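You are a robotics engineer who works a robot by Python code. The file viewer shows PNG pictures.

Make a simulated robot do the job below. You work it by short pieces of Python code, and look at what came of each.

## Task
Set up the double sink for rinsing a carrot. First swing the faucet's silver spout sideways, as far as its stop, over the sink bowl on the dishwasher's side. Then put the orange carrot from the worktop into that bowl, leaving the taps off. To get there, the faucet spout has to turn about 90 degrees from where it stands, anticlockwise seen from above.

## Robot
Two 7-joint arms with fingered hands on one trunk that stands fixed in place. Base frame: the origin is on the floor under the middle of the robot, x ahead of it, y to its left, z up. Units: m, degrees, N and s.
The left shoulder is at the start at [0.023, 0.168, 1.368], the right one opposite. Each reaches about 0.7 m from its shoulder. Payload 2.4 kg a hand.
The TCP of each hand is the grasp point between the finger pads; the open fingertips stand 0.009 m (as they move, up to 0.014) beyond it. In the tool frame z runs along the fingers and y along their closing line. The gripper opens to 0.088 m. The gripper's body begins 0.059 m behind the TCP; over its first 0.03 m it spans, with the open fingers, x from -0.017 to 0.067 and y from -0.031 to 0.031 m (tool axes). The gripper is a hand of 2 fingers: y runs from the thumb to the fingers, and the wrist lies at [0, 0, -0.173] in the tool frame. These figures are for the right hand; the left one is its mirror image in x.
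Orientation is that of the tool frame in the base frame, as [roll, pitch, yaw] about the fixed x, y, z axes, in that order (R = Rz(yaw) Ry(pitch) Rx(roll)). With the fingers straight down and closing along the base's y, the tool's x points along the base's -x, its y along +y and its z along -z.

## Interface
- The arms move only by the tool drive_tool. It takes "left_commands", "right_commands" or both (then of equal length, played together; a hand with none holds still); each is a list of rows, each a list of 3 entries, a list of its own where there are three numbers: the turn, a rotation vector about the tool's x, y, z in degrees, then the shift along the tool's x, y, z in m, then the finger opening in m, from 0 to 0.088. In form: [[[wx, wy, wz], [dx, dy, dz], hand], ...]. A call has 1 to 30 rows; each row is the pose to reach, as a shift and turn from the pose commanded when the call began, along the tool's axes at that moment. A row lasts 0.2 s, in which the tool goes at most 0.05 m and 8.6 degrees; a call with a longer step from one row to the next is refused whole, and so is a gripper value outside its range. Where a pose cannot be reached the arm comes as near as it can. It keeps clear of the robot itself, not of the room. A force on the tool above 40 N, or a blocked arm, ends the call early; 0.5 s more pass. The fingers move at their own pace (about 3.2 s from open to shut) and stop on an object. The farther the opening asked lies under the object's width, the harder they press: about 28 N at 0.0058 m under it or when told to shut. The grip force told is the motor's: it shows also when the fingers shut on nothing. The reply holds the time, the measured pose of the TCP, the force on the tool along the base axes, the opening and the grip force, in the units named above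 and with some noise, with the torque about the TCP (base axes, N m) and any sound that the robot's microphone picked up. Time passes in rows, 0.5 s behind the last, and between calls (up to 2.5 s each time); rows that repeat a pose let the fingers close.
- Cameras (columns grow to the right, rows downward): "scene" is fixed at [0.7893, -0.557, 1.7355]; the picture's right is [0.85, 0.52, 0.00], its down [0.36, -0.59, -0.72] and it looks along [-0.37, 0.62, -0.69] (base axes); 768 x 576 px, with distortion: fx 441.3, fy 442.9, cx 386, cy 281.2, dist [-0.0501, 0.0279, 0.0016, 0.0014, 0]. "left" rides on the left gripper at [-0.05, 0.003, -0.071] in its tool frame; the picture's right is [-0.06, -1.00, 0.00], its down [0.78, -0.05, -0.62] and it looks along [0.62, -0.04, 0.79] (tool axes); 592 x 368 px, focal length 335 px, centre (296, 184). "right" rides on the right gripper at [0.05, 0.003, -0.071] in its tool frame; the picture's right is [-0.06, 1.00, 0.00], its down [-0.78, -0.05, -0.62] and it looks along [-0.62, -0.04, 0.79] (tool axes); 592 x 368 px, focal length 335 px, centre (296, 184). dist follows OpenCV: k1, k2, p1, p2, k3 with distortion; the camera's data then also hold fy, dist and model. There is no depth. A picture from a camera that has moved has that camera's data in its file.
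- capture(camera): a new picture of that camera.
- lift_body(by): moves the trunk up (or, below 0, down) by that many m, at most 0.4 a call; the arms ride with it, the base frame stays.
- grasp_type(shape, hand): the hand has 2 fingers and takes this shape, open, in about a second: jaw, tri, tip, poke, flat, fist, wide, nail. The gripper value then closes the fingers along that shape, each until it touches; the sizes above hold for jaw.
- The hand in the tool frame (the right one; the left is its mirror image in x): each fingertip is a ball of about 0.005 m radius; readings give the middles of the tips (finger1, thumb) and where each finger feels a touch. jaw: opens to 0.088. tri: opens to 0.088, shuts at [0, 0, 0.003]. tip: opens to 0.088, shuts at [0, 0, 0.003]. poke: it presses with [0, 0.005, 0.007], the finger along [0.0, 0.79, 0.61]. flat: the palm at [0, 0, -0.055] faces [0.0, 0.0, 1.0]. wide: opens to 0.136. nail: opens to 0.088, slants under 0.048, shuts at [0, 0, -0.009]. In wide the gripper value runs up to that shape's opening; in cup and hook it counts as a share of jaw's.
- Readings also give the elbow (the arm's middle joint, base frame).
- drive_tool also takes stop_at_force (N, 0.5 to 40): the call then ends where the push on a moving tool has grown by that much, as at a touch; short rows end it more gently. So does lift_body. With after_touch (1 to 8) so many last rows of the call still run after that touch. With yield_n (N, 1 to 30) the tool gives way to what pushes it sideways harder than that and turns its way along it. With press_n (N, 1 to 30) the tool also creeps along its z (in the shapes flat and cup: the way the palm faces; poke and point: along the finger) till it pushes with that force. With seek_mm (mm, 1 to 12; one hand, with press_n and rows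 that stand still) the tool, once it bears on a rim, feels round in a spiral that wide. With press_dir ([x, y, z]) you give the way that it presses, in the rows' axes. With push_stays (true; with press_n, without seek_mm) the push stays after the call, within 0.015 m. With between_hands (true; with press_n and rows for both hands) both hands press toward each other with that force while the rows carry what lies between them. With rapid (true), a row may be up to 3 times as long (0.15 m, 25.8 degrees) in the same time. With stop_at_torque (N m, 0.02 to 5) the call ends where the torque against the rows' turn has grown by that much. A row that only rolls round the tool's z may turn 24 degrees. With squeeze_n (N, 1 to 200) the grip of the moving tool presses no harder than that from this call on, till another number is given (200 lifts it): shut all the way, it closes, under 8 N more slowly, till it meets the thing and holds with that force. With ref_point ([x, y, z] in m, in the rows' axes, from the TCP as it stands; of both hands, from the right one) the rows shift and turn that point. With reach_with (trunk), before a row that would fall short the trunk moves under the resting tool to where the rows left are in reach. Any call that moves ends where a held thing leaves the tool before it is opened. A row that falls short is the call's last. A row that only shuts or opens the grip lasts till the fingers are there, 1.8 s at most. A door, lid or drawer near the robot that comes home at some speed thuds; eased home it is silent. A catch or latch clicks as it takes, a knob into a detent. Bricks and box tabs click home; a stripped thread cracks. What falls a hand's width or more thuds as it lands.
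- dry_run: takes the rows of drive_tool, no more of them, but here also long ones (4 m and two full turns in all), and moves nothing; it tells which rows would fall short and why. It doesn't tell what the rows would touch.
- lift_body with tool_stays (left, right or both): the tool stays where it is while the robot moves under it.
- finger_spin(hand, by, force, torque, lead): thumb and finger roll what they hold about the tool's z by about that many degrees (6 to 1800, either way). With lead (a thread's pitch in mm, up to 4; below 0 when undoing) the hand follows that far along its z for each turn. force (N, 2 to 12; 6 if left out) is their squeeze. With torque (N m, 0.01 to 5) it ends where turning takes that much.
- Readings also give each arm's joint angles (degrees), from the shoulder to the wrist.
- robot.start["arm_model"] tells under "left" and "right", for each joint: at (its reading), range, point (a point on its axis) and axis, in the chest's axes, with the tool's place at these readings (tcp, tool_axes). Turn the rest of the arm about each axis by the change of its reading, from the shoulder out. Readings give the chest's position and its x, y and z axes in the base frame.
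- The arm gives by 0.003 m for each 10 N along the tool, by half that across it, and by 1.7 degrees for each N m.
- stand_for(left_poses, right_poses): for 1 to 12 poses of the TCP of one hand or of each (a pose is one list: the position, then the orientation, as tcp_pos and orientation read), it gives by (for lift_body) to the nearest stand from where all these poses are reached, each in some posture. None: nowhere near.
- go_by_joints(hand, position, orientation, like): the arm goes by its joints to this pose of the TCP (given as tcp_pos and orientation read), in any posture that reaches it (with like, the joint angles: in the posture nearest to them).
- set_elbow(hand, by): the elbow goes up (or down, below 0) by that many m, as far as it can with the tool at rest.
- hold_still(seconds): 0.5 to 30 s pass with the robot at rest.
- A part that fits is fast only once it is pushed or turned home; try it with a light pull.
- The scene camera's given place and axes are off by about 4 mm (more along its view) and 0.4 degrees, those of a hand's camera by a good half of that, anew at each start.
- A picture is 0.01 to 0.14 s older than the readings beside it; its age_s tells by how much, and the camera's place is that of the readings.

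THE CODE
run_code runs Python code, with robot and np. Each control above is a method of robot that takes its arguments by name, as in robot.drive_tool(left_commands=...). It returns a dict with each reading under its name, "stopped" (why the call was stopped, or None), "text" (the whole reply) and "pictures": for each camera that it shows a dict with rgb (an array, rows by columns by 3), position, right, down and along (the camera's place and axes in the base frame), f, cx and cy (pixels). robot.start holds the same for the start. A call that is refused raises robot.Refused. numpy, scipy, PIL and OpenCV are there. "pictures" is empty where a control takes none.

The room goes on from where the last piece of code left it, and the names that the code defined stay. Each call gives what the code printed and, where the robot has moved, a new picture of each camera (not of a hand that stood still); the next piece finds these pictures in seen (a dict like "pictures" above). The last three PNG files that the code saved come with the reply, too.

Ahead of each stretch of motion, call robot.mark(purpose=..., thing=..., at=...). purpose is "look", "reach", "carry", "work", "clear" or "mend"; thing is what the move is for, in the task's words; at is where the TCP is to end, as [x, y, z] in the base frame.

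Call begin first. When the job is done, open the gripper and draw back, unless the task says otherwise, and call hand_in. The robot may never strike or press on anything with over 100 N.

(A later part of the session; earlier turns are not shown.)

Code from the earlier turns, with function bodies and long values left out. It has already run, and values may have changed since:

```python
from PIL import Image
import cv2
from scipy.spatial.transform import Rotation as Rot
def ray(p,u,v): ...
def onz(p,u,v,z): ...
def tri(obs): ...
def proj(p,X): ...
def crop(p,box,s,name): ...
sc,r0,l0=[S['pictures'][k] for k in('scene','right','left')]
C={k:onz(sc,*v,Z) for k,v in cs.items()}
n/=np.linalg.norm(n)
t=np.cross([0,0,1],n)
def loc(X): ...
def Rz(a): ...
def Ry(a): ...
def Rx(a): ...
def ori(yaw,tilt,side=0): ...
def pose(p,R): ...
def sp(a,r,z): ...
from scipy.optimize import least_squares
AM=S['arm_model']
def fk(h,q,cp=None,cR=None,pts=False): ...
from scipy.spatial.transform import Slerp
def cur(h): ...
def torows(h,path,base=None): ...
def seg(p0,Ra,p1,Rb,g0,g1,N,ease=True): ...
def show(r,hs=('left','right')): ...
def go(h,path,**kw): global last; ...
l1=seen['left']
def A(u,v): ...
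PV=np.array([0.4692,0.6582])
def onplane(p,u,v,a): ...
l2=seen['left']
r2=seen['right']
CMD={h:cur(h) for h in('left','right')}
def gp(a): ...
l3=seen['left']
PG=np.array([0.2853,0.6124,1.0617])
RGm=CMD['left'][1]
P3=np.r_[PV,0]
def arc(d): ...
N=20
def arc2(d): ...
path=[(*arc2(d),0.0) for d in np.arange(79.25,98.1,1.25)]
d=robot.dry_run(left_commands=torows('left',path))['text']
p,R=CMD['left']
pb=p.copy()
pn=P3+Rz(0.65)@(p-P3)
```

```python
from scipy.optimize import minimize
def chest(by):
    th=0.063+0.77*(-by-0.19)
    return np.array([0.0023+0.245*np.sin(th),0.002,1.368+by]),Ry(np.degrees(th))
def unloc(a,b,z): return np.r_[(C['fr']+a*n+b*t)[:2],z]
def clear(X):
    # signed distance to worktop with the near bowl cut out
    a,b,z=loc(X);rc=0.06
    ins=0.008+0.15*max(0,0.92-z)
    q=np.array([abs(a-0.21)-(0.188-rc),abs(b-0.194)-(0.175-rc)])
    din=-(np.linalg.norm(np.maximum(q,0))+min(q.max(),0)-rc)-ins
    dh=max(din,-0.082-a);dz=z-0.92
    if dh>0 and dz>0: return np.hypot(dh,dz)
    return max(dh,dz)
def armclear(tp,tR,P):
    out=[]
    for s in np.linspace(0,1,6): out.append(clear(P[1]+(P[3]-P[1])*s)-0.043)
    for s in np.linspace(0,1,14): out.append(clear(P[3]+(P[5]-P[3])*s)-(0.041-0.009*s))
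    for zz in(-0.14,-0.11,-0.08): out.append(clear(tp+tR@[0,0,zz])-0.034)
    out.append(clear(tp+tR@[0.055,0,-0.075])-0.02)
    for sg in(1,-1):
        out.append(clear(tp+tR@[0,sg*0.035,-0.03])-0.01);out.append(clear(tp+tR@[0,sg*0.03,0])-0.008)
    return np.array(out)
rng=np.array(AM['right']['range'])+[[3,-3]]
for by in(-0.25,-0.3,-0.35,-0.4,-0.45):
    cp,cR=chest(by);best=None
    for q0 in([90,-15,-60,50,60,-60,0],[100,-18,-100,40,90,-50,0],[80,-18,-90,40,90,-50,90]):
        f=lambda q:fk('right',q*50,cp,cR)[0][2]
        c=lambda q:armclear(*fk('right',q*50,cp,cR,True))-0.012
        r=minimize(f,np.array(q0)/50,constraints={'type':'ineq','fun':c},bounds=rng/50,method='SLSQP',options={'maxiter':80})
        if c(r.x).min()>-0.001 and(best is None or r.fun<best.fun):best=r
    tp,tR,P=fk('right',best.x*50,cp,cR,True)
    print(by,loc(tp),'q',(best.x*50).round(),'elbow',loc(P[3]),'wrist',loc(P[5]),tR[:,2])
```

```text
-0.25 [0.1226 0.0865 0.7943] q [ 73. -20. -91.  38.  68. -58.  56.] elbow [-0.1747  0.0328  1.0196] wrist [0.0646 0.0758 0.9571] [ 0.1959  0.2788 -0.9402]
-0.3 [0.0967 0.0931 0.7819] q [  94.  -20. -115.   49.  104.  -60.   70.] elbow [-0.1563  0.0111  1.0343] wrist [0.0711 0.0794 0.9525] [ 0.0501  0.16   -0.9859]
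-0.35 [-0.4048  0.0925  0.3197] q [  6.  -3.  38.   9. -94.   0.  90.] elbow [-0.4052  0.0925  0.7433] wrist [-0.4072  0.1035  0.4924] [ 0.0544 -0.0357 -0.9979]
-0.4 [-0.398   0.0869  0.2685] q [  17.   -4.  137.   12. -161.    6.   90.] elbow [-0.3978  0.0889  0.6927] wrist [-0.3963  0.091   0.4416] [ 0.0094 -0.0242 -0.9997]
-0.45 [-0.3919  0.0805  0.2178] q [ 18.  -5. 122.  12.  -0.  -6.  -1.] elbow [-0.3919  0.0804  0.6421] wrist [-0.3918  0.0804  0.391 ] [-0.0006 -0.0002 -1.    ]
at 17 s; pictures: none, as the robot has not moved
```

```python
def lowest(by,a,b,m=0.012):
    cp,cR=chest(by);best=None
    for q0 in([95,-19,-110,50,100,-60,70],[110,-18,-125,50,100,-60,70]):
        f=lambda q:fk('right',q*50,cp,cR)[0][2]
        c=lambda q:np.r_[armclear(*fk('right',q*50,cp,cR,True))-m,loc(fk('right',q*50,cp,cR)[0])[:2]-[a,b]]
        r=minimize(f,np.array(q0)/50,constraints={'type':'ineq','fun':c},bounds=rng/50,method='SLSQP',options={'maxiter':80})
        if c(r.x).min()>-0.001 and(best is None or r.fun<best.fun):best=r
    if best is None: print(by,a,b,None);return
    tp,tR,P=fk('right',best.x*50,cp,cR,True)
    print(by,loc(tp),'q',(best.x*50).round(),'elbow',loc(P[3]),'wrist',loc(P[5]),tR[:,2])
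for by in(-0.3,-0.35,-0.4,-0.45):
    for a,b in((0.13,0.095),(0.10,0.13),(0.16,0.1)): lowest(by,a,b)
def overlay(p,name,s=2):
    im=cv2.resize(p['rgb'],None,fx=s,fy=s,interpolation=cv2.INTER_CUBIC).copy()
    for a in(0.05,0.1,0.15,0.2,0.25,0.3,0.35):
        for b in(0.05,0.1,0.15,0.2,0.25,0.3,0.35):
            u=proj(p,unloc(a,b,0.745))*s
            if abs(u).max()<5000:
                cv2.circle(im,tuple(map(int,u)),2,(255,0,0),-1)
                if a in(0.1,0.3) and b in(0.1,0.3): cv2.putText(im,f'{a},{b}',tuple(map(int,u)),0,0.4,(255,0,0))
    Image.fromarray(im).save(name)
overlay(r0,'a.png');overlay(l1,'b.png');overlay(l3,'c.png')
```

```text
-0.3 [0.13   0.095  0.7904] q [  92.  -20. -113.   48.   98.  -51.   72.] elbow [-0.1565  0.0119  1.0303] wrist [0.073  0.0784 0.9531] [ 0.1678  0.2992 -0.9393]
-0.3 [0.1    0.13   0.7875] q [  90.  -20. -107.   50.   99.  -60.   72.] elbow [-0.1572  0.0138  1.022 ] wrist [0.0702 0.0964 0.9547] [-0.0132  0.2588 -0.9659]
-0.3 [0.16   0.1    0.8043] q [  88.  -20. -105.   45.   87.  -46.   72.] elbow [-0.1578  0.0148  1.0168] wrist [0.0773 0.0779 0.9548] [ 0.2515  0.426  -0.8691]
-0.35 [0.13   0.095  0.7869] q [ 101.  -20. -109.   51.  100.  -60.   70.] elbow [-0.148   0.0044  1.0083] wrist [0.085  0.0805 0.9534] [ 0.1269  0.2422 -0.9619]
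-0.35 [0.1    0.13   0.7852] q [ 106.  -20. -114.   59.  112.  -58.   72.] elbow [-0.1484  0.0036  1.0272] wrist [0.0703 0.1025 0.9536] [ 0.0111  0.2335 -0.9723]
-0.35 [0.16   0.1    0.7986] q [ 101.  -20. -109.   50.   98.  -50.   70.] elbow [-0.148   0.0044  1.0083] wrist [0.0855 0.0787 0.9534] [ 0.2206  0.3893 -0.8943]
-0.4 [0.13   0.095  0.7859] q [ 116.  -20. -115.   57.  116.  -58.   70.] elbow [-0.145  -0.0002  1.0111] wrist [0.0854 0.0807 0.9526] [ 0.1259  0.2395 -0.9627]
-0.4 [0.1    0.13   0.7852] q [ 114.  -20. -110.   59.  119.  -65.   72.] elbow [-0.144  -0.      1.0053] wrist [0.0815 0.0981 0.9543] [-0.0529  0.2064 -0.9771]
-0.4 [0.16   0.1    0.7975] q [ 116.  -20. -116.   56.  114.  -47.   70.] elbow [-0.145  -0.0003  1.0109] wrist [0.0863 0.0781 0.9526] [ 0.2149  0.3885 -0.8961]
-0.45 0.13 0.095 None
-0.45 0.1 0.13 None
-0.45 0.16 0.1 None
at 17 s; pictures: a.png, b.png, c.png
```

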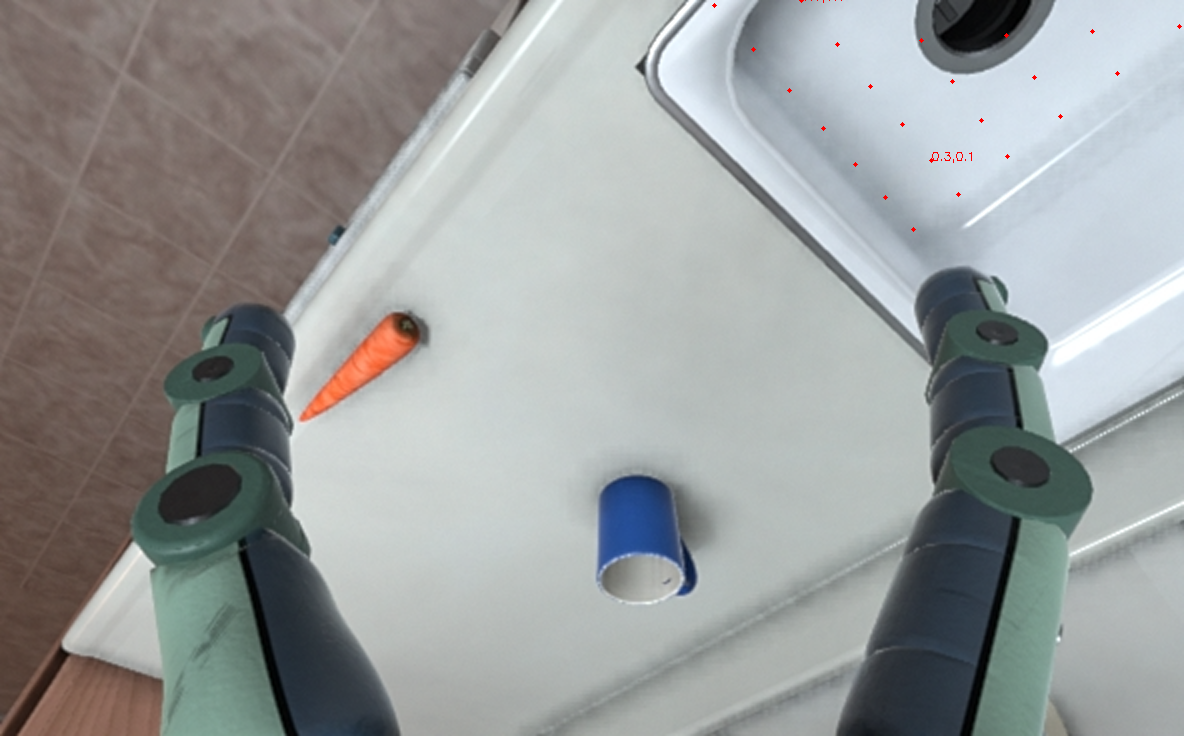

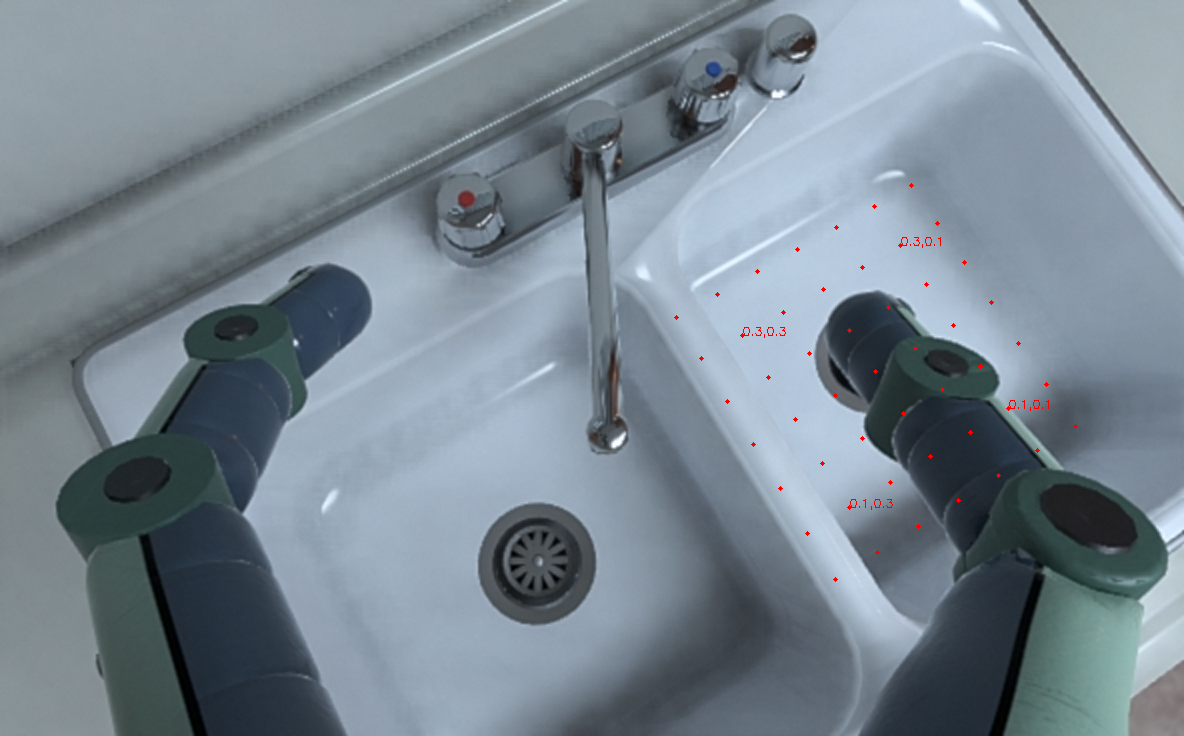

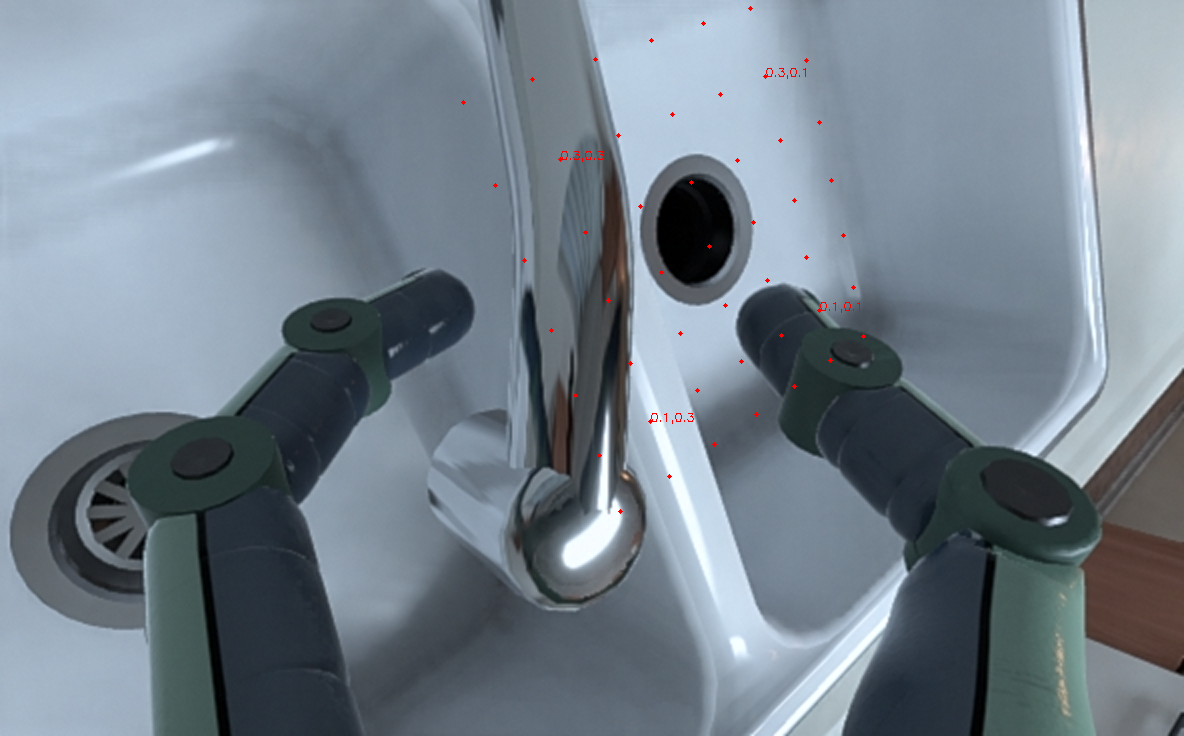

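```python
def bez(P,e):
    P=[np.array(x,float) for x in P]
    while len(P)>1: P=[(1-e)*a+e*b for a,b in zip(P[:-1],P[1:])]
    return P[0]
def ss(s): s=min(1,max(0,s));return 3*s*s-2*s**3
def steps(h,path):
    pp=[CMD[h]]+[(p,R) for p,R,g in path]
    return max(np.linalg.norm(a[0]-b[0]) for a,b in zip(pp,pp[1:])),max(np.degrees(Rot.from_matrix(a[1].T@b[1]).magnitude()) for a,b in zip(pp,pp[1:]))
p0,Ra=CMD['left'];pe=np.array([0.32,0.50,1.25]);Re=ori(55,40)
sl=Slerp([0,1],Rot.from_matrix([Ra,Re]))
path=[(p0,Ra,0.042)];N=14
for i in range(1,N+1):
    s=i/N;e=0.4*s+0.6*ss(s)
    path.append((bez([p0,p0-0.13*Ra[:,2],pe+[0.07,-0.05,0],pe],e),sl(ss((s-0.15)/0.85)).as_matrix(),0.042+0.046*s))
print(steps('left',path))
d=robot.dry_run(left_commands=torows('left',path))['text'];print(d)
if d.startswith('every'):
    robot.mark(purpose='clear',thing="faucet's silver spout",at=list(pe))
    go('left',path)
```

```text
(np.float64(0.028113432684885812), np.float64(6.232918055731315))
every row is in reach
left fingertips at the last pose, as now bent (base frame): [[0.313, 0.507, 1.244], [0.327, 0.497, 1.245]]
stopped None clock 22.8
  left_tcp_pos [0.3202, 0.4996, 1.2462]
  left_orientation [179.9, 39.5, -124.5]
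  left_force [-0.3, -0.7, -0.8]
  left_torque [-0.01, 0.01, -0.02]
  left_opening 0.0874
  left_grasp_force 0.0
  left_shape jaw
  left_fingertips [[0.0003, 0.0498, 0.0038], [0.0002, -0.0497, 0.003]]
  left_joint angles [98.1, 7.6, 47.9, 97.8, -69.6, -102.9, 49.3]
  left_elbow [0.2984, 0.2233, 1.2186]
  left joints allow a turn about the tool's z of [220.0, -120.0]
  trunk travel left (down, up) [-0.407, 0.443]
  chest position [0.0196, 0.0011, 1.1775]
  chest axes [[0.9979, -0.0001, -0.0644], [0.0, 1.0, -0.001], [0.0644, 0.001, 0.9979]]
at 23 s; pictures: scene, left
```

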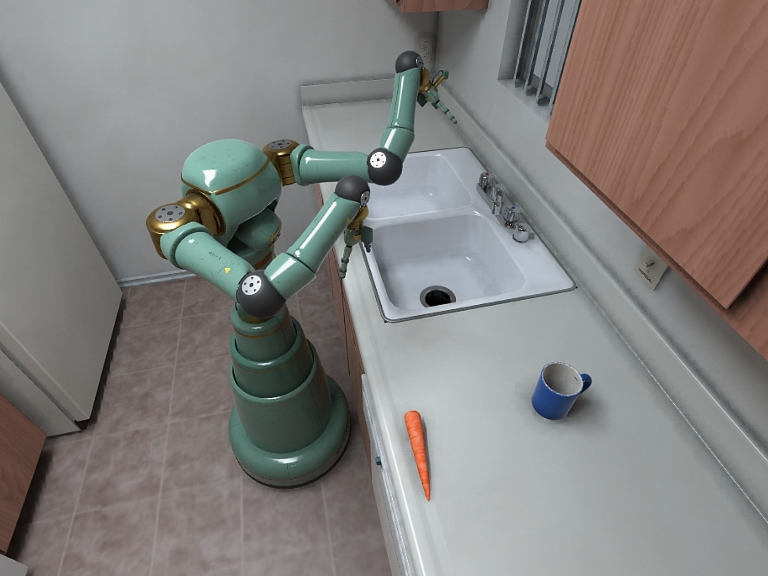

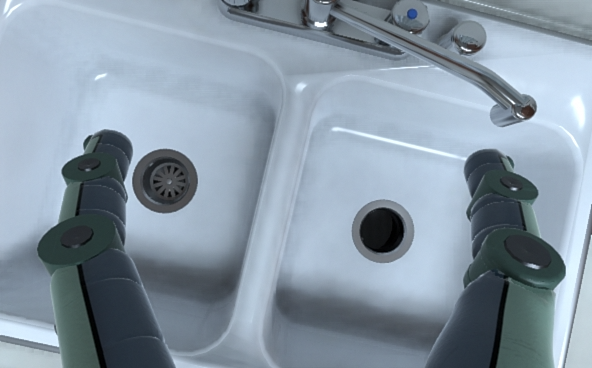

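```python
l6=seen['left'];sc6=seen['scene']
X=onz(l6,522.5,107.5,1.062);print('head',X,loc(X),np.linalg.norm(X[:2]-PV),np.degrees(np.arctan2(PV[1]-X[1],PV[0]-X[0])))
X,e=tri([(l2,491,156),(l6,382.5,231),(r2,562,30),(r0,492,3)]);print('drain',X,e,loc(X))
rngf=np.array(AM['right']['range'])
def iks(p,R,cp,cR,ez,q0=(95,-15,-100,55,100,-60,60)):
    def res(q):
        tp,tR,P=fk('right',q,cp,cR,True)
        return np.r_[(tp-p)*100,Rot.from_matrix(R.T@tR).as_rotvec()*20,(P[3][2]-ez)*3]
    r=least_squares(res,q0,bounds=(rngf[:,0],rngf[:,1]));tp,tR,P=fk('right',r.x,cp,cR,True)
    c=armclear(tp,tR,P)
    return r.x.round(),round(float(np.linalg.norm(tp-p)),4),round(float(P[3][2]),3),'clr arm %.3f hand %.3f cam %.3f'%(c[:20].min(),c[20:23].min(),c[23])
cp,cR=chest(-0.33)
for ez in(0.95,1.0,1.05):
    print('pick',iks(np.array([0.625,-0.173,0.923]),ori(-50,28,7),cp,cR,ez,(90,10,-70,40,80,-60,0)))
    for a,b,z,ti,si in((0.145,0.10,0.80,22,6),(0.15,0.10,0.795,22,6),(0.15,0.10,0.98,28,6)):
        print('place',a,b,z,iks(unloc(a,b,z),ori(42,ti,si),cp,cR,ez))
crop(sc6,(460,160,550,250),10,'a.png')
```

```text
head [0.5216 0.4517 1.062 ] [0.3563 0.214  1.062 ] 0.21299812722919542 104.23445499298397
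drain [0.4307 0.3422 0.7394] [0.002, 0.0025, 0.0024, 0.0026] [0.2147 0.1996 0.7394]
pick (array([ 83.,  -5.,  -2.,  45., -19., -95., -39.]), 0.0001, 0.983, 'clr arm 0.073 hand 0.039 cam 0.023')
place 0.145 0.1 0.8 (array([ 77., -20., -72.,  51.,  54., -73., -65.]), 0.0, 0.95, 'clr arm -0.005 hand 0.026 cam 0.005')
place 0.15 0.1 0.795 (array([ 77., -22., -70.,  47.,  52., -72., -67.]), 0.0, 0.95, 'clr arm -0.007 hand 0.025 cam 0.009')
place 0.15 0.1 0.98 (array([ 93., -23., -52.,  56.,  52., -91., -64.]), 0.0001, 1.025, 'clr arm 0.081 hand 0.112 cam 0.086')
pick (array([ 88.,   8., -39.,  44.,  19., -95., -23.]), 0.0, 1.0, 'clr arm 0.089 hand 0.039 cam 0.023')
place 0.145 0.1 0.8 (array([ 92., -19., -99.,  51.,  82., -59., -58.]), 0.0, 1.0, 'clr arm 0.014 hand 0.026 cam 0.005')
place 0.15 0.1 0.795 (array([  92.,  -21., -101.,   47.,   85.,  -57.,  -60.]), 0.0, 1.0, 'clr arm 0.011 hand 0.025 cam 0.009')
place 0.15 0.1 0.98 (array([ 93., -23., -52.,  56.,  52., -91., -64.]), 0.0, 1.025, 'clr arm 0.081 hand 0.113 cam 0.086')
pick (array([102.,  16., -85.,  45.,  61., -84., -10.]), 0.0, 1.05, 'clr arm 0.112 hand 0.039 cam 0.023')
place 0.145 0.1 0.8 (array([ 105.,  -23., -122.,   51.,  111.,  -45.,  -60.]), 0.0, 1.043, 'clr arm 0.021 hand 0.026 cam 0.005')
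place 0.15 0.1 0.795 (array([ 100.,  -23., -117.,   47.,  104.,  -49.,  -61.]), 0.0001, 1.026, 'clr arm 0.016 hand 0.025 cam 0.009')
place 0.15 0.1 0.98 (array([100., -19., -65.,  56.,  67., -84., -59.]), 0.0, 1.05, 'clr arm 0.105 hand 0.113 cam 0.086')
at 23 s; pictures: a.png
```

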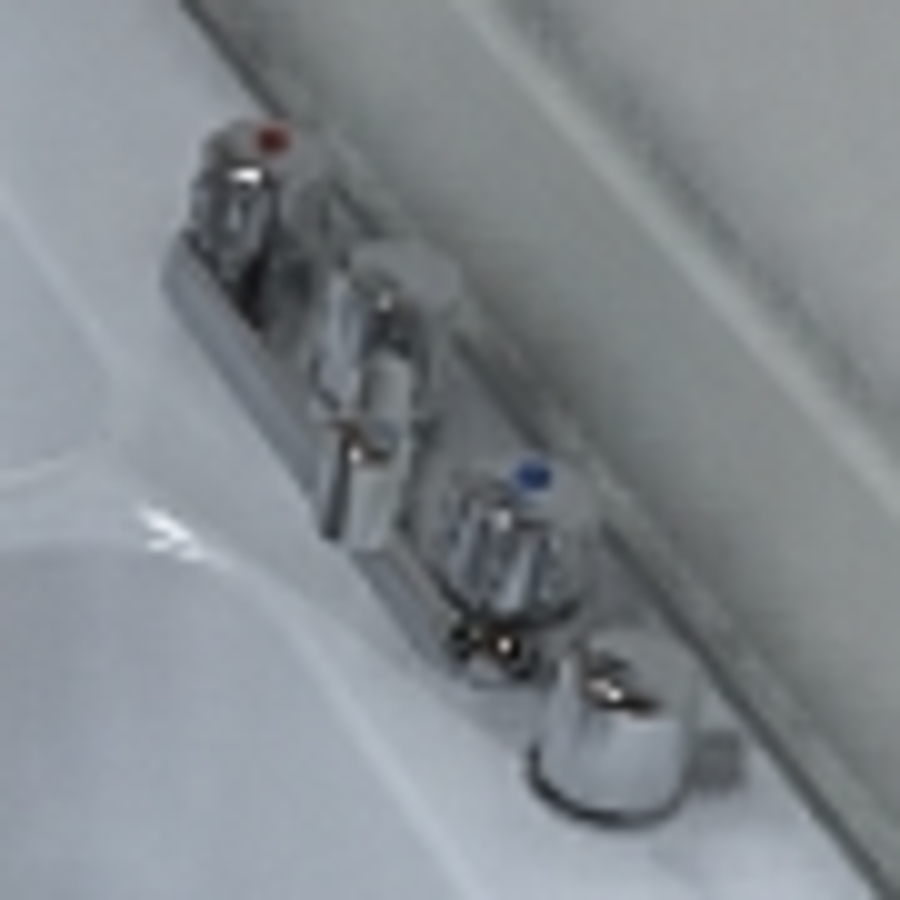

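```python
CMD['right']=cur('right')
RC=ori(-50.2,28,7);pa=np.array([0.592,-0.150,1.125])
path=seg(*CMD['right'],pa,RC,0.088,0.06,11)
print(steps('right',path))
d=robot.dry_run(right_commands=torows('right',path))['text'];print(d)
if d.startswith('every'):
    robot.mark(purpose='reach',thing="orange carrot",at=list(pa))
    go('right',path)
```

```text
(np.float64(0.03324768568217268), np.float64(6.688264299196943))
every row is in reach
right fingertips at the last pose, as now bent (base frame): [[0.63, -0.121, 1.128], [0.554, -0.184, 1.116]]
stopped None clock 26.3
  right_tcp_pos [0.5898, -0.1501, 1.1241]
  right_orientation [172.2, 27.9, 126.4]
  right_force [-0.4, -0.3, 0.2]
  right_torque [-0.01, -0.02, 0.0]
  right_opening 0.0588
  right_grasp_force 0.0
  right_shape jaw
  right_fingertips [[0.0, 0.0348, 0.0035], [-0.0004, -0.0354, 0.0027]]
  right_joint angles [104.6, 14.7, -88.1, 47.1, 67.6, -90.0, -7.9]
  right_elbow [0.2975, -0.2107, 1.2316]
  right joints allow a turn about the tool's z of [180.0, -160.0]
  trunk travel left (down, up) [-0.407, 0.443]
  chest position [0.0193, 0.0021, 1.1781]
  chest axes [[0.9979, 0.0, -0.0644], [0.0, 1.0, -0.0006], [0.0644, 0.0006, 0.9979]]
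at 26 s; pictures: scene, right
```

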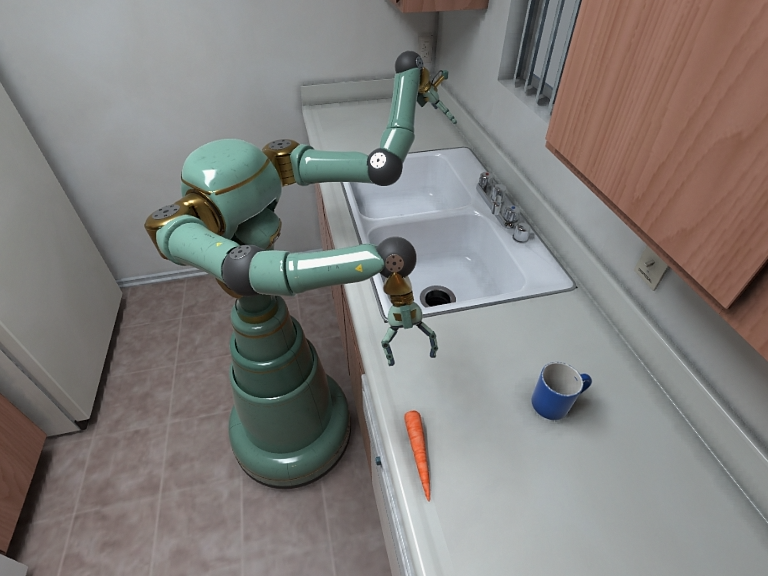

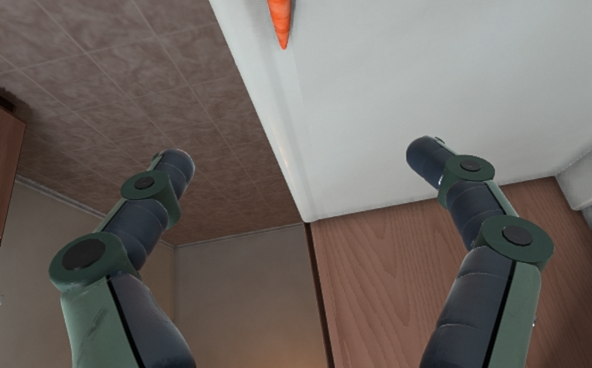

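```python
r3=seen['right']
robot.mark(purpose='reach',thing="orange carrot",at=[0.59,-0.15,0.985])
last=robot.lift_body(by=-0.14);show(last)
```

```text
stopped None clock 28.8
  left_tcp_pos [0.3191, 0.4985, 1.1075]
  left_orientation [-180.0, 39.7, -124.4]
  left_force [0.5, 0.4, 0.9]
  left_torque [0.0, 0.0, -0.04]
  left_opening 0.0874
  left_grasp_force 0.0
  left_shape jaw
  left_fingertips [[0.0003, 0.0498, 0.0038], [0.0002, -0.0497, 0.003]]
  left_joint angles [102.7, 8.7, 47.1, 101.1, -70.1, -105.1, 45.5]
  left_elbow [0.3148, 0.2273, 1.0794]
  right_tcp_pos [0.591, -0.1512, 0.9861]
  right_orientation [172.3, 27.9, 126.4]
  right_force [-0.7, -0.6, -0.1]
  right_torque [0.0, -0.02, -0.01]
  right_opening 0.0589
  right_grasp_force 0.2
  right_shape jaw
  right_fingertips [[0.0, 0.0348, 0.0035], [-0.0004, -0.0354, 0.0027]]
  right_joint angles [94.8, 15.1, -55.2, 58.0, 38.8, -105.7, -12.3]
  right_elbow [0.3196, -0.2179, 1.0373]
  trunk travel left (down, up) [-0.267, 0.583]
  chest position [0.0372, -0.0002, 1.0386]
  chest axes [[0.9902, -0.0001, -0.1395], [0.0, 1.0, -0.0006], [0.1395, 0.0006, 0.9902]]
at 29 s; pictures: scene, right, left
```

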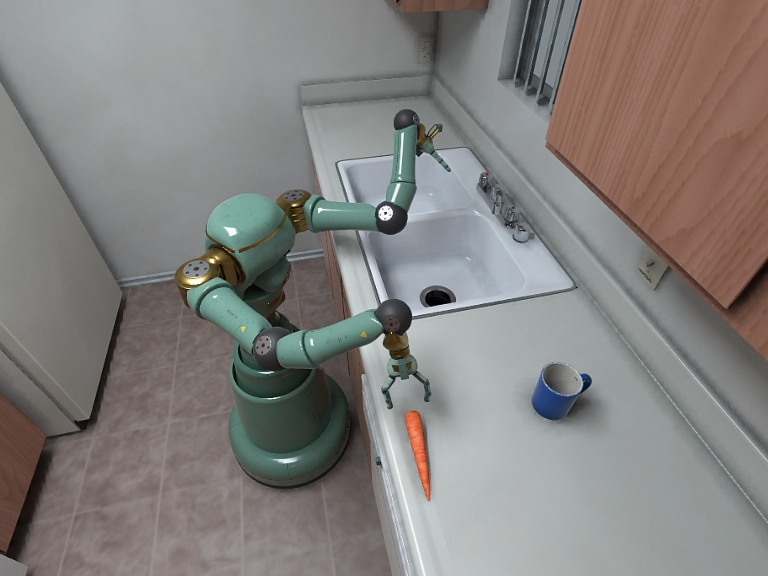

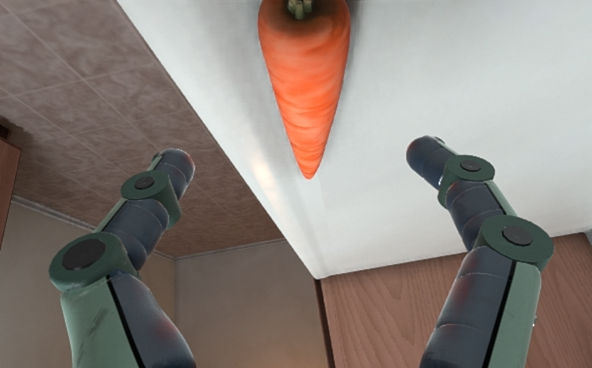

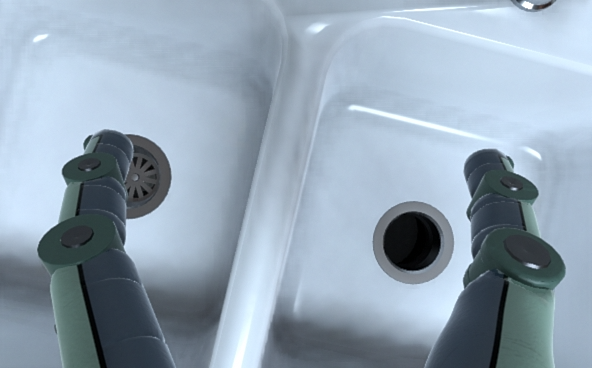

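```python
r4=seen['right'];l7=seen['left'];CMD={h:cur(h) for h in('left','right')}
TIP,e=tri([(sc,428.5,500.5),(r0,149.5,210),(r3,283.5,49),(r4,309,178.5)]);print(TIP,e)
TOP,e=tri([(r0,203,162),(r2,166.5,257.5),(r4,300,6)]);print(TOP,e)
ax=(TIP-TOP);L=np.linalg.norm(ax);ax/=L;print(L,np.degrees(np.arctan2(ax[1],ax[0])))
im=r4['rgb'].astype(int);m=(im[...,0]-im[...,2]>55)
ws=[];ds=np.arange(0.015,L,0.01)
for s in ds:
    X=TOP+ax*s;u,v=proj(r4,X);xs=np.where(m[int(round(v)),230:380])[0]+230
    if len(xs):
        dep=(X-r4['position'])@r4['along'];w=(xs.max()-xs.min()+1)*dep/r4['f'];ws.append(w)
        print(round(s,3),X,'off',round(((xs.max()+xs.min())/2-u)*dep/r4['f'],4),'w',round(w,4))
    else: ws.append(0)
ws=np.array(ws);print('com',(ds*ws**2).sum()/(ws**2).sum())
print('corner',tri([(sc,385,322),(r0,319,33),(r2,329,95)]))
p,R=cur('right');print([proj(r4,p+R@np.array(f)) for f in last['right_fingertips']])
```

```text
[ 0.7029 -0.2668  0.9162] [0.0018, 0.0034, 0.0018, 0.0013]
[ 0.5972 -0.1405  0.9267] [0.0025, 0.0022, 0.0046]
0.16502996974120868 -50.09566250960175
0.015 [ 0.6068 -0.1519  0.9257] off -0.0006 w 0.0334
0.025 [ 0.6132 -0.1596  0.9251] off -0.0004 w 0.0345
0.035 [ 0.6196 -0.1673  0.9244] off -0.0002 w 0.0336
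0.045 [ 0.626  -0.1749  0.9238] off -0.0002 w 0.0327
0.055 [ 0.6324 -0.1826  0.9232] off -0.0001 w 0.0314
0.065 [ 0.6388 -0.1902  0.9225] off -0.0002 w 0.0302
0.075 [ 0.6452 -0.1979  0.9219] off 0.0002 w 0.0287
0.085 [ 0.6516 -0.2055  0.9213] off 0.0 w 0.0269
0.095 [ 0.658  -0.2132  0.9206] off -0.0001 w 0.0247
0.105 [ 0.6644 -0.2208  0.92  ] off 0.0001 w 0.0228
0.115 [ 0.6708 -0.2285  0.9194] off 0.0 w 0.0212
0.125 [ 0.6772 -0.2362  0.9187] off -0.0001 w 0.0195
0.135 [ 0.6836 -0.2438  0.9181] off -0.0002 w 0.0175
0.145 [ 0.69   -0.2515  0.9175] off 0.0001 w 0.0146
0.155 [ 0.6965 -0.2591  0.9168] off -0.0004 w 0.0113
0.165 [ 0.7029 -0.2668  0.9162] off -0.0005 w 0.0071
com 0.06440296344559444
corner (array([0.4184, 0.0473, 0.9162]), [0.0004, 0.0009, 0.0012])
[array([427.2159, 150.7042]), array([166.3293, 166.8832])]
at 29 s; pictures: none, as the robot has not moved
```

```python
pc=TOP+ax*0.052;pc[2]=0.927;RC=ori(-50.1,31,6)
path=seg(*CMD['right'],pc,RC,0.059,0.048,7)
d=robot.dry_run(right_commands=torows('right',path))['text'];print(d)
if d.startswith('every'):
    robot.mark(purpose='reach',thing="orange carrot",at=list(pc))
    go('right',path);print(pc)
```

```text
every row is in reach
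right fingertips at the last pose, as now bent (base frame): [[0.659, -0.159, 0.926], [0.605, -0.204, 0.92]]
stopped None clock 30.6
  right_tcp_pos [0.6307, -0.1798, 0.9264]
  right_orientation [173.2, 30.8, 126.5]
  right_force [0.1, 0.5, 5.0]
  right_torque [-0.11, 0.08, -0.01]
  right_opening 0.0453
  right_grasp_force 0.0
  right_shape jaw
  right_fingertips [[-0.0004, 0.0287, 0.0033], [-0.0003, -0.0278, 0.0029]]
  right_touch [None, [0.0026, -0.0304, 0.0076]]
  right_joint angles [92.3, 11.4, -58.1, 40.5, 34.1, -89.9, -18.3]
  right_elbow [0.3228, -0.1999, 1.0246]
  right joints allow a turn about the tool's z of [200.0, -160.0]
  trunk travel left (down, up) [-0.267, 0.583]
  chest position [0.0368, 0.0002, 1.0386]
  chest axes [[0.9903, -0.0001, -0.1392], [-0.0001, 1.0, -0.0011], [0.1392, 0.0011, 0.9903]]
[ 0.6305 -0.1803  0.927 ]
at 31 s; pictures: scene, right
```

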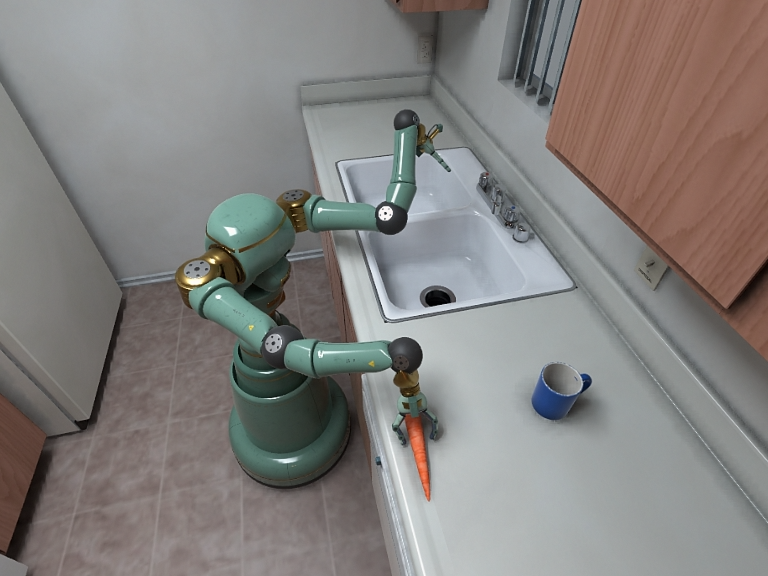

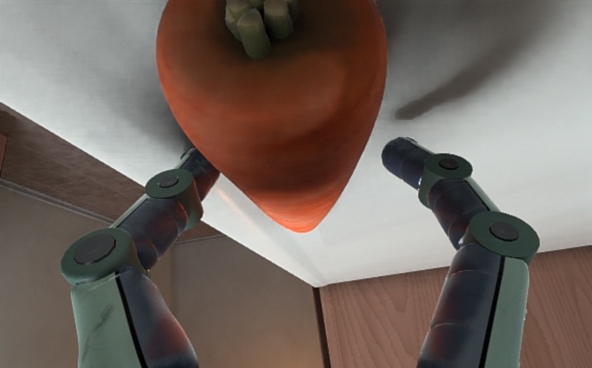

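```python
p0,Ra=CMD['right'];pn=p0+Ra@np.array([0,-0.003,0])+[0,0,0.0033]
robot.mark(purpose='reach',thing="orange carrot",at=list(pn))
go('right',[(pn,Ra,0.042),(pn,Ra,0.0)],squeeze_n=14)
```

```text
stopped None clock 31.6
  right_tcp_pos [0.6289, -0.1836, 0.9289]
  right_orientation [173.1, 30.7, 126.4]
  right_force [0.4, -0.1, -0.7]
  right_torque [0.02, -0.02, -0.02]
  right_opening 0.0244
  right_grasp_force 13.5
  right_shape jaw
  right_fingertips [[-0.0004, 0.0172, 0.0021], [0.0, -0.016, 0.0022]]
  right_touch [[-0.0004, 0.0144, 0.0019], [0.0006, -0.0129, 0.0021]]
  right_joint angles [92.1, 12.4, -57.9, 42.1, 34.3, -90.7, -18.0]
  right_elbow [0.3262, -0.2015, 1.0234]
  right joints allow a turn about the tool's z of [200.0, -160.0]
  trunk travel left (down, up) [-0.267, 0.583]
  chest position [0.0374, -0.0003, 1.0385]
  chest axes [[0.9902, -0.0001, -0.1398], [0.0001, 1.0, -0.0006], [0.1398, 0.0006, 0.9902]]
at 32 s; pictures: scene, right
```

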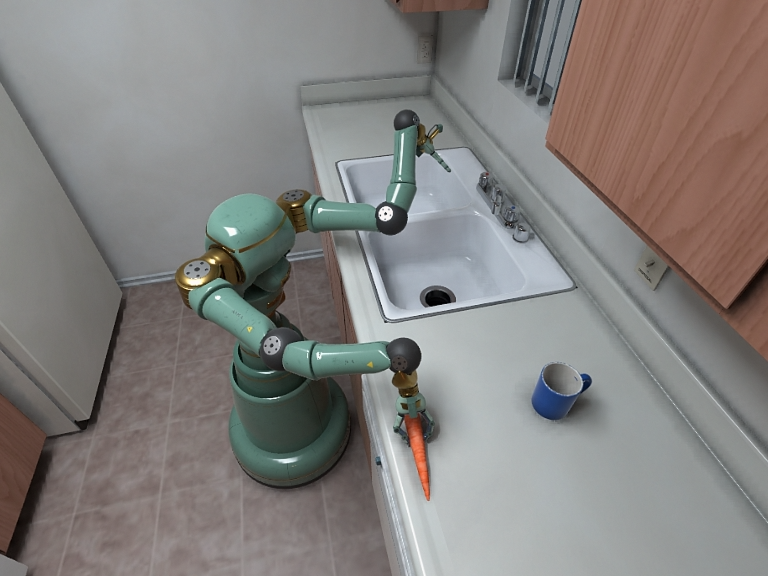

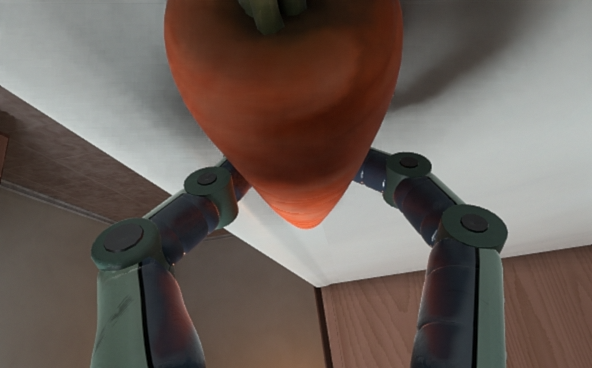

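```python
r5=seen['right']
cp=np.array(last['chest position']);cR=np.array(last['chest axes']).T
tp,tR,P=fk('right',last['right_joint angles'],cp,cR,True);print(tp,P[3])
CMD['right']=(np.array([0.6286,-0.183,0.9293]),CMD['right'][1])
p0,Ra=CMD['right']
TIPt=Ra.T@(np.r_[TIP[:2],0.919]-p0);TOPt=Ra.T@(np.r_[TOP[:2],0.931]-p0);print(TIPt,TOPt)
for a,b,z,hd,ti,si in((0.15,0.10,0.80,42,24,7),(0.15,0.10,0.795,40,22,8),(0.145,0.10,0.795,35,21,10),(0.15,0.10,0.97,40,28,8),(0.15,0.10,0.88,40,24,8)):
    R=ori(hd,ti,si);p=unloc(a,b,z)
    print(a,b,z,hd,ti,si,'tip',loc(p+R@TIPt),'top',loc(p+R@TOPt),'corner',loc(p+R@[0.067,0,-0.089]))
    for ez in(0.95,1.0,1.05): print('   ',iks(p,R,cp,cR,ez,(92,-20,-90,50,80,-60,-60)))
    print(robot.dry_run(right_commands=torows('right',[(p0+[0,0,0.07],Ra,0),(unloc(a,b,0.98),ori(hd,28,si),0),(p,R,0)]))['text'].split('\n')[0])
```

```text
[ 0.6241 -0.1865  0.9312] [ 0.3227 -0.2058  1.0237]
[-0.0905  0.0021  0.0667] [ 0.0445  0.0034 -0.0283]
0.15 0.1 0.8 42 24 7 tip [0.2599 0.1002 0.7763] top [0.0979 0.1047 0.8081] corner [0.0524 0.0977 0.8537]
    (array([ 75., -22., -69.,  47.,  51., -70., -68.]), 0.0, 0.95, 'clr arm -0.005 hand 0.024 cam 0.008')
    (array([  90.,  -20., -100.,   47.,   84.,  -56.,  -61.]), 0.0, 1.0, 'clr arm 0.012 hand 0.024 cam 0.008')
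    (array([ 100.,  -23., -118.,   47.,  107.,  -46.,  -62.]), 0.0001, 1.031, 'clr arm 0.017 hand 0.024 cam 0.008')
every row is in reach
0.15 0.1 0.795 40 22 8 tip [0.259  0.0974 0.7676] top [0.0984 0.1061 0.805 ] corner [0.0542 0.0995 0.8519]
    (array([ 76., -23., -70.,  43.,  54., -70., -67.]), 0.0, 0.956, 'clr arm -0.003 hand 0.023 cam 0.009')
    (array([  90.,  -22., -101.,   43.,   89.,  -56.,  -62.]), 0.0, 1.0, 'clr arm 0.011 hand 0.023 cam 0.009')
    (array([  95.,  -23., -111.,   43.,   99.,  -52.,  -62.]), 0.0001, 1.014, 'clr arm 0.013 hand 0.023 cam 0.009')
every row is in reach
0.145 0.1 0.795 35 21 10 tip [0.2531 0.0893 0.766 ] top [0.0942 0.11   0.8059] corner [0.0502 0.1055 0.8532]
    (array([ 75., -22., -69.,  46.,  53., -72., -61.]), 0.0, 0.95, 'clr arm -0.006 hand 0.023 cam 0.005')
    (array([  90.,  -20., -101.,   46.,   87.,  -56.,  -55.]), 0.0, 1.0, 'clr arm 0.010 hand 0.023 cam 0.005')
    (array([  99.,  -23., -118.,   46.,  108.,  -48.,  -56.]), 0.0001, 1.028, 'clr arm 0.014 hand 0.023 cam 0.005')
every row is in reach
0.15 0.1 0.97 40 28 8 tip [0.2612 0.0956 0.954 ] top [0.0978 0.1069 0.9745] corner [0.0489 0.1014 1.0167]
    (array([ 90., -23., -53.,  54.,  52., -88., -62.]), 0.0001, 1.022, 'clr arm 0.082 hand 0.103 cam 0.077')
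    (array([ 91., -23., -53.,  54.,  52., -88., -62.]), 0.0, 1.022, 'clr arm 0.082 hand 0.103 cam 0.077')
    (array([ 99., -19., -68.,  54.,  69., -80., -58.]), 0.0, 1.05, 'clr arm 0.108 hand 0.103 cam 0.077')
every row is in reach
0.15 0.1 0.88 40 24 8 tip [0.2599 0.0968 0.8564] top [0.0981 0.1064 0.8882] corner [0.0523 0.1002 0.9335]
    (array([ 80., -23., -57.,  52.,  48., -83., -65.]), 0.0001, 0.976, 'clr arm 0.035 hand 0.039 cam 0.019')
    (array([ 87., -20., -71.,  52.,  64., -76., -61.]), 0.0, 1.0, 'clr arm 0.052 hand 0.039 cam 0.019')
    (array([102., -18., -97.,  52.,  92., -61., -57.]), 0.0, 1.05, 'clr arm 0.086 hand 0.039 cam 0.019')
every row is in reach
at 32 s; pictures: scene
```

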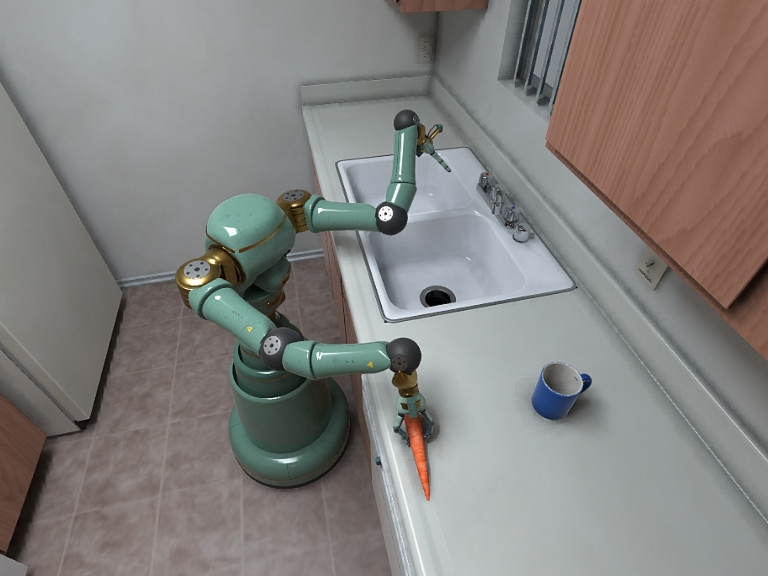

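```python
p0,Ra=CMD['right'];pe=unloc(0.152,0.10,0.89);Re=ori(40,24,8)
ctl=[p0,p0+[0,0,0.10],unloc(0.06,-0.10,1.02),unloc(0.15,0.10,1.04),unloc(0.152,0.10,1.0),pe]
E=np.linspace(0,1,400);pts=np.array([bez(ctl,e) for e in E]);cl=np.r_[0,np.cumsum(np.linalg.norm(np.diff(pts,axis=0),axis=1))];cl/=cl[-1]
N=26;path=[]
for i in range(1,N+1):
    s=i/N;u=0.3*s+0.7*ss(s);p=bez(ctl,np.interp(u,cl,E));k=ss((u-0.05)/0.8)
    R=ori(-50.1+90.1*k,31-7*ss((u-0.6)/0.4),6+2*k);path.append((p,R,0.0))
    print(loc(p),[round(clear(p+R@x),3) for x in(TIPt,TOPt,np.array([0.067,0,-0.089]),np.array([0.067,-0.03,-0.059]))])
print(steps('right',path))
d=robot.dry_run(right_commands=torows('right',path))['text'];print(d)
ok=d.startswith('every') and min(clear(p+R@x) for p,R,g in path[3:] for x in(TIPt,TOPt,np.array([0.067,0,-0.089])))>0.02 and steps('right',path)[1]<8.6
if ok:
    robot.mark(purpose='carry',thing="orange carrot",at=list(unloc(0.15,0.10,0.795)))
    go('right',path);print(pe)
```

```text
[-0.0122 -0.3131  0.9375] [np.float64(0.007), np.float64(0.019), np.float64(0.059), np.float64(0.03)]
[-0.0111 -0.3101  0.9484] [np.float64(0.018), np.float64(0.03), np.float64(0.07), np.float64(0.041)]
[-0.0087 -0.303   0.9607] [np.float64(0.03), np.float64(0.042), np.float64(0.082), np.float64(0.054)]
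[-0.0046 -0.2913  0.9724] [np.float64(0.042), np.float64(0.054), np.float64(0.094), np.float64(0.065)]
[ 0.001  -0.2757  0.9825] [np.float64(0.052), np.float64(0.064), np.float64(0.104), np.float64(0.075)]
[ 0.0078 -0.2569  0.991 ] [np.float64(0.061), np.float64(0.073), np.float64(0.113), np.float64(0.084)]
[ 0.0156 -0.2359  0.9981] [np.float64(0.068), np.float64(0.08), np.float64(0.12), np.float64(0.091)]
[ 0.0241 -0.2129  1.0038] [np.float64(0.074), np.float64(0.086), np.float64(0.125), np.float64(0.097)]
[ 0.0334 -0.1885  1.0085] [np.float64(0.078), np.float64(0.09), np.float64(0.13), np.float64(0.101)]
[ 0.0431 -0.163   1.0123] [np.float64(0.082), np.float64(0.094), np.float64(0.134), np.float64(0.105)]
[ 0.0533 -0.1367  1.0151] [np.float64(0.085), np.float64(0.097), np.float64(0.137), np.float64(0.107)]
[ 0.0638 -0.1098  1.017 ] [np.float64(0.087), np.float64(0.099), np.float64(0.138), np.float64(0.109)]
[ 0.0746 -0.0827  1.0181] [np.float64(0.088), np.float64(0.1), np.float64(0.14), np.float64(0.11)]
[ 0.0855 -0.0556  1.0181] [np.float64(0.088), np.float64(0.1), np.float64(0.14), np.float64(0.11)]
[ 0.0964 -0.0288  1.0171] [np.float64(0.087), np.float64(0.099), np.float64(0.139), np.float64(0.109)]
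[ 0.1072 -0.0027  1.0147] [np.float64(0.084), np.float64(0.097), np.float64(0.137), np.float64(0.107)]
[0.1177 0.0224 1.0105] [np.float64(0.078), np.float64(0.094), np.float64(0.134), np.float64(0.104)]
[0.1278 0.046  1.0038] [np.float64(0.07), np.float64(0.092), np.float64(0.129), np.float64(0.099)]
[0.1369 0.067  0.9935] [np.float64(0.066), np.float64(0.092), np.float64(0.121), np.float64(0.09)]
[0.1442 0.0835 0.9784] [np.float64(0.066), np.float64(0.089), np.float64(0.109), np.float64(0.079)]
[0.1487 0.0934 0.9598] [np.float64(0.066), np.float64(0.081), np.float64(0.093), np.float64(0.066)]
[0.1508 0.0978 0.941 ] [np.float64(0.067), np.float64(0.074), np.float64(0.076), np.float64(0.052)]
[0.1517 0.0994 0.924 ] [np.float64(0.066), np.float64(0.071), np.float64(0.062), np.float64(0.042)]
[0.1519 0.0999 0.9096] [np.float64(0.065), np.float64(0.07), np.float64(0.049), np.float64(0.035)]
[0.152  0.1    0.8982] [np.float64(0.063), np.float64(0.068), np.float64(0.04), np.float64(0.034)]
[0.152 0.1   0.89 ] [np.float64(0.062), np.float64(0.067), np.float64(0.034), np.float64(0.032)]
(np.float64(0.029193143592379053), np.float64(8.71644440460401))
every row is in reach
right fingertips at the last pose, as now bent (base frame): [[0.448, 0.242, 0.891], [0.468, 0.217, 0.886]]
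at 32 s; pictures: scene
```

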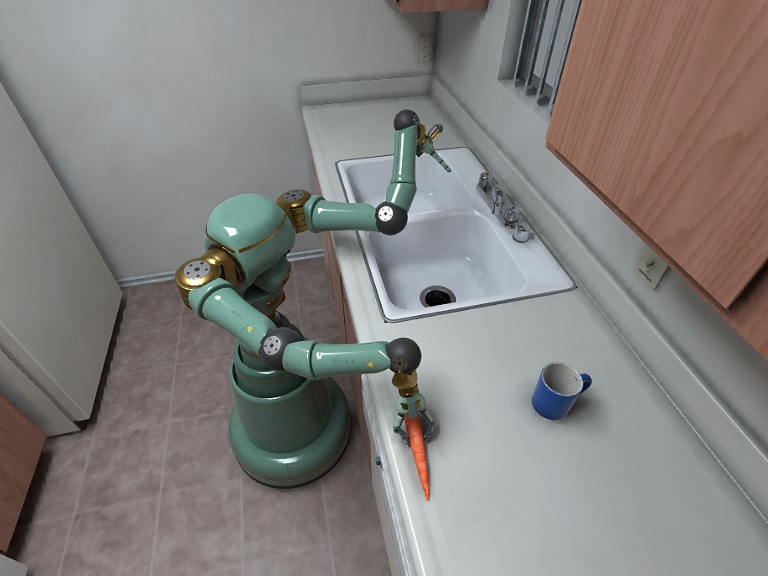

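```python
N=29;path=[]
for i in range(1,N+1):
    s=i/N;u=0.3*s+0.7*ss(s);p=bez(ctl,np.interp(u,cl,E));k=ss((u-0.05)/0.8)
    path.append((p,ori(-50.1+90.1*k,31-7*ss((u-0.6)/0.4),6+2*k),0.0))
print(steps('right',path))
d=robot.dry_run(right_commands=torows('right',path))['text'];print(d)
if d.startswith('every'):
    robot.mark(purpose='carry',thing="orange carrot",at=list(unloc(0.15,0.10,0.795)))
    go('right',path);print(pe)
```

```text
(np.float64(0.026205360270798093), np.float64(7.825352662669096))
every row is in reach
right fingertips at the last pose, as now bent (base frame): [[0.448, 0.242, 0.891], [0.468, 0.217, 0.886]]
stopped None clock 38.6
  right_tcp_pos [0.4577, 0.2287, 0.8902]
  right_orientation [171.4, 24.2, -143.8]
  right_force [0.9, 1.2, -0.8]
  right_torque [-0.01, 0.04, -0.01]
  right_opening 0.024
  right_grasp_force 13.7
  right_shape jaw
  right_fingertips [[0.0012, 0.0146, 0.002], [0.0, -0.016, 0.0022]]
  right_touch [[-0.0003, 0.0137, 0.0025], [0.0001, -0.013, 0.002]]
  right_joint angles [83.6, -20.7, -62.4, 53.9, 54.2, -81.5, -61.9]
  right_elbow [0.2923, -0.0472, 0.9882]
  right joints allow a turn about the tool's z of [230.0, -110.0]
  trunk travel left (down, up) [-0.267, 0.583]
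  chest position [0.038, 0.0016, 1.0388]
  chest axes [[0.9903, -0.0003, -0.1388], [0.0, 1.0, -0.0018], [0.1388, 0.0018, 0.9903]]
[0.4559 0.2272 0.89  ]
at 39 s; pictures: scene, right
```

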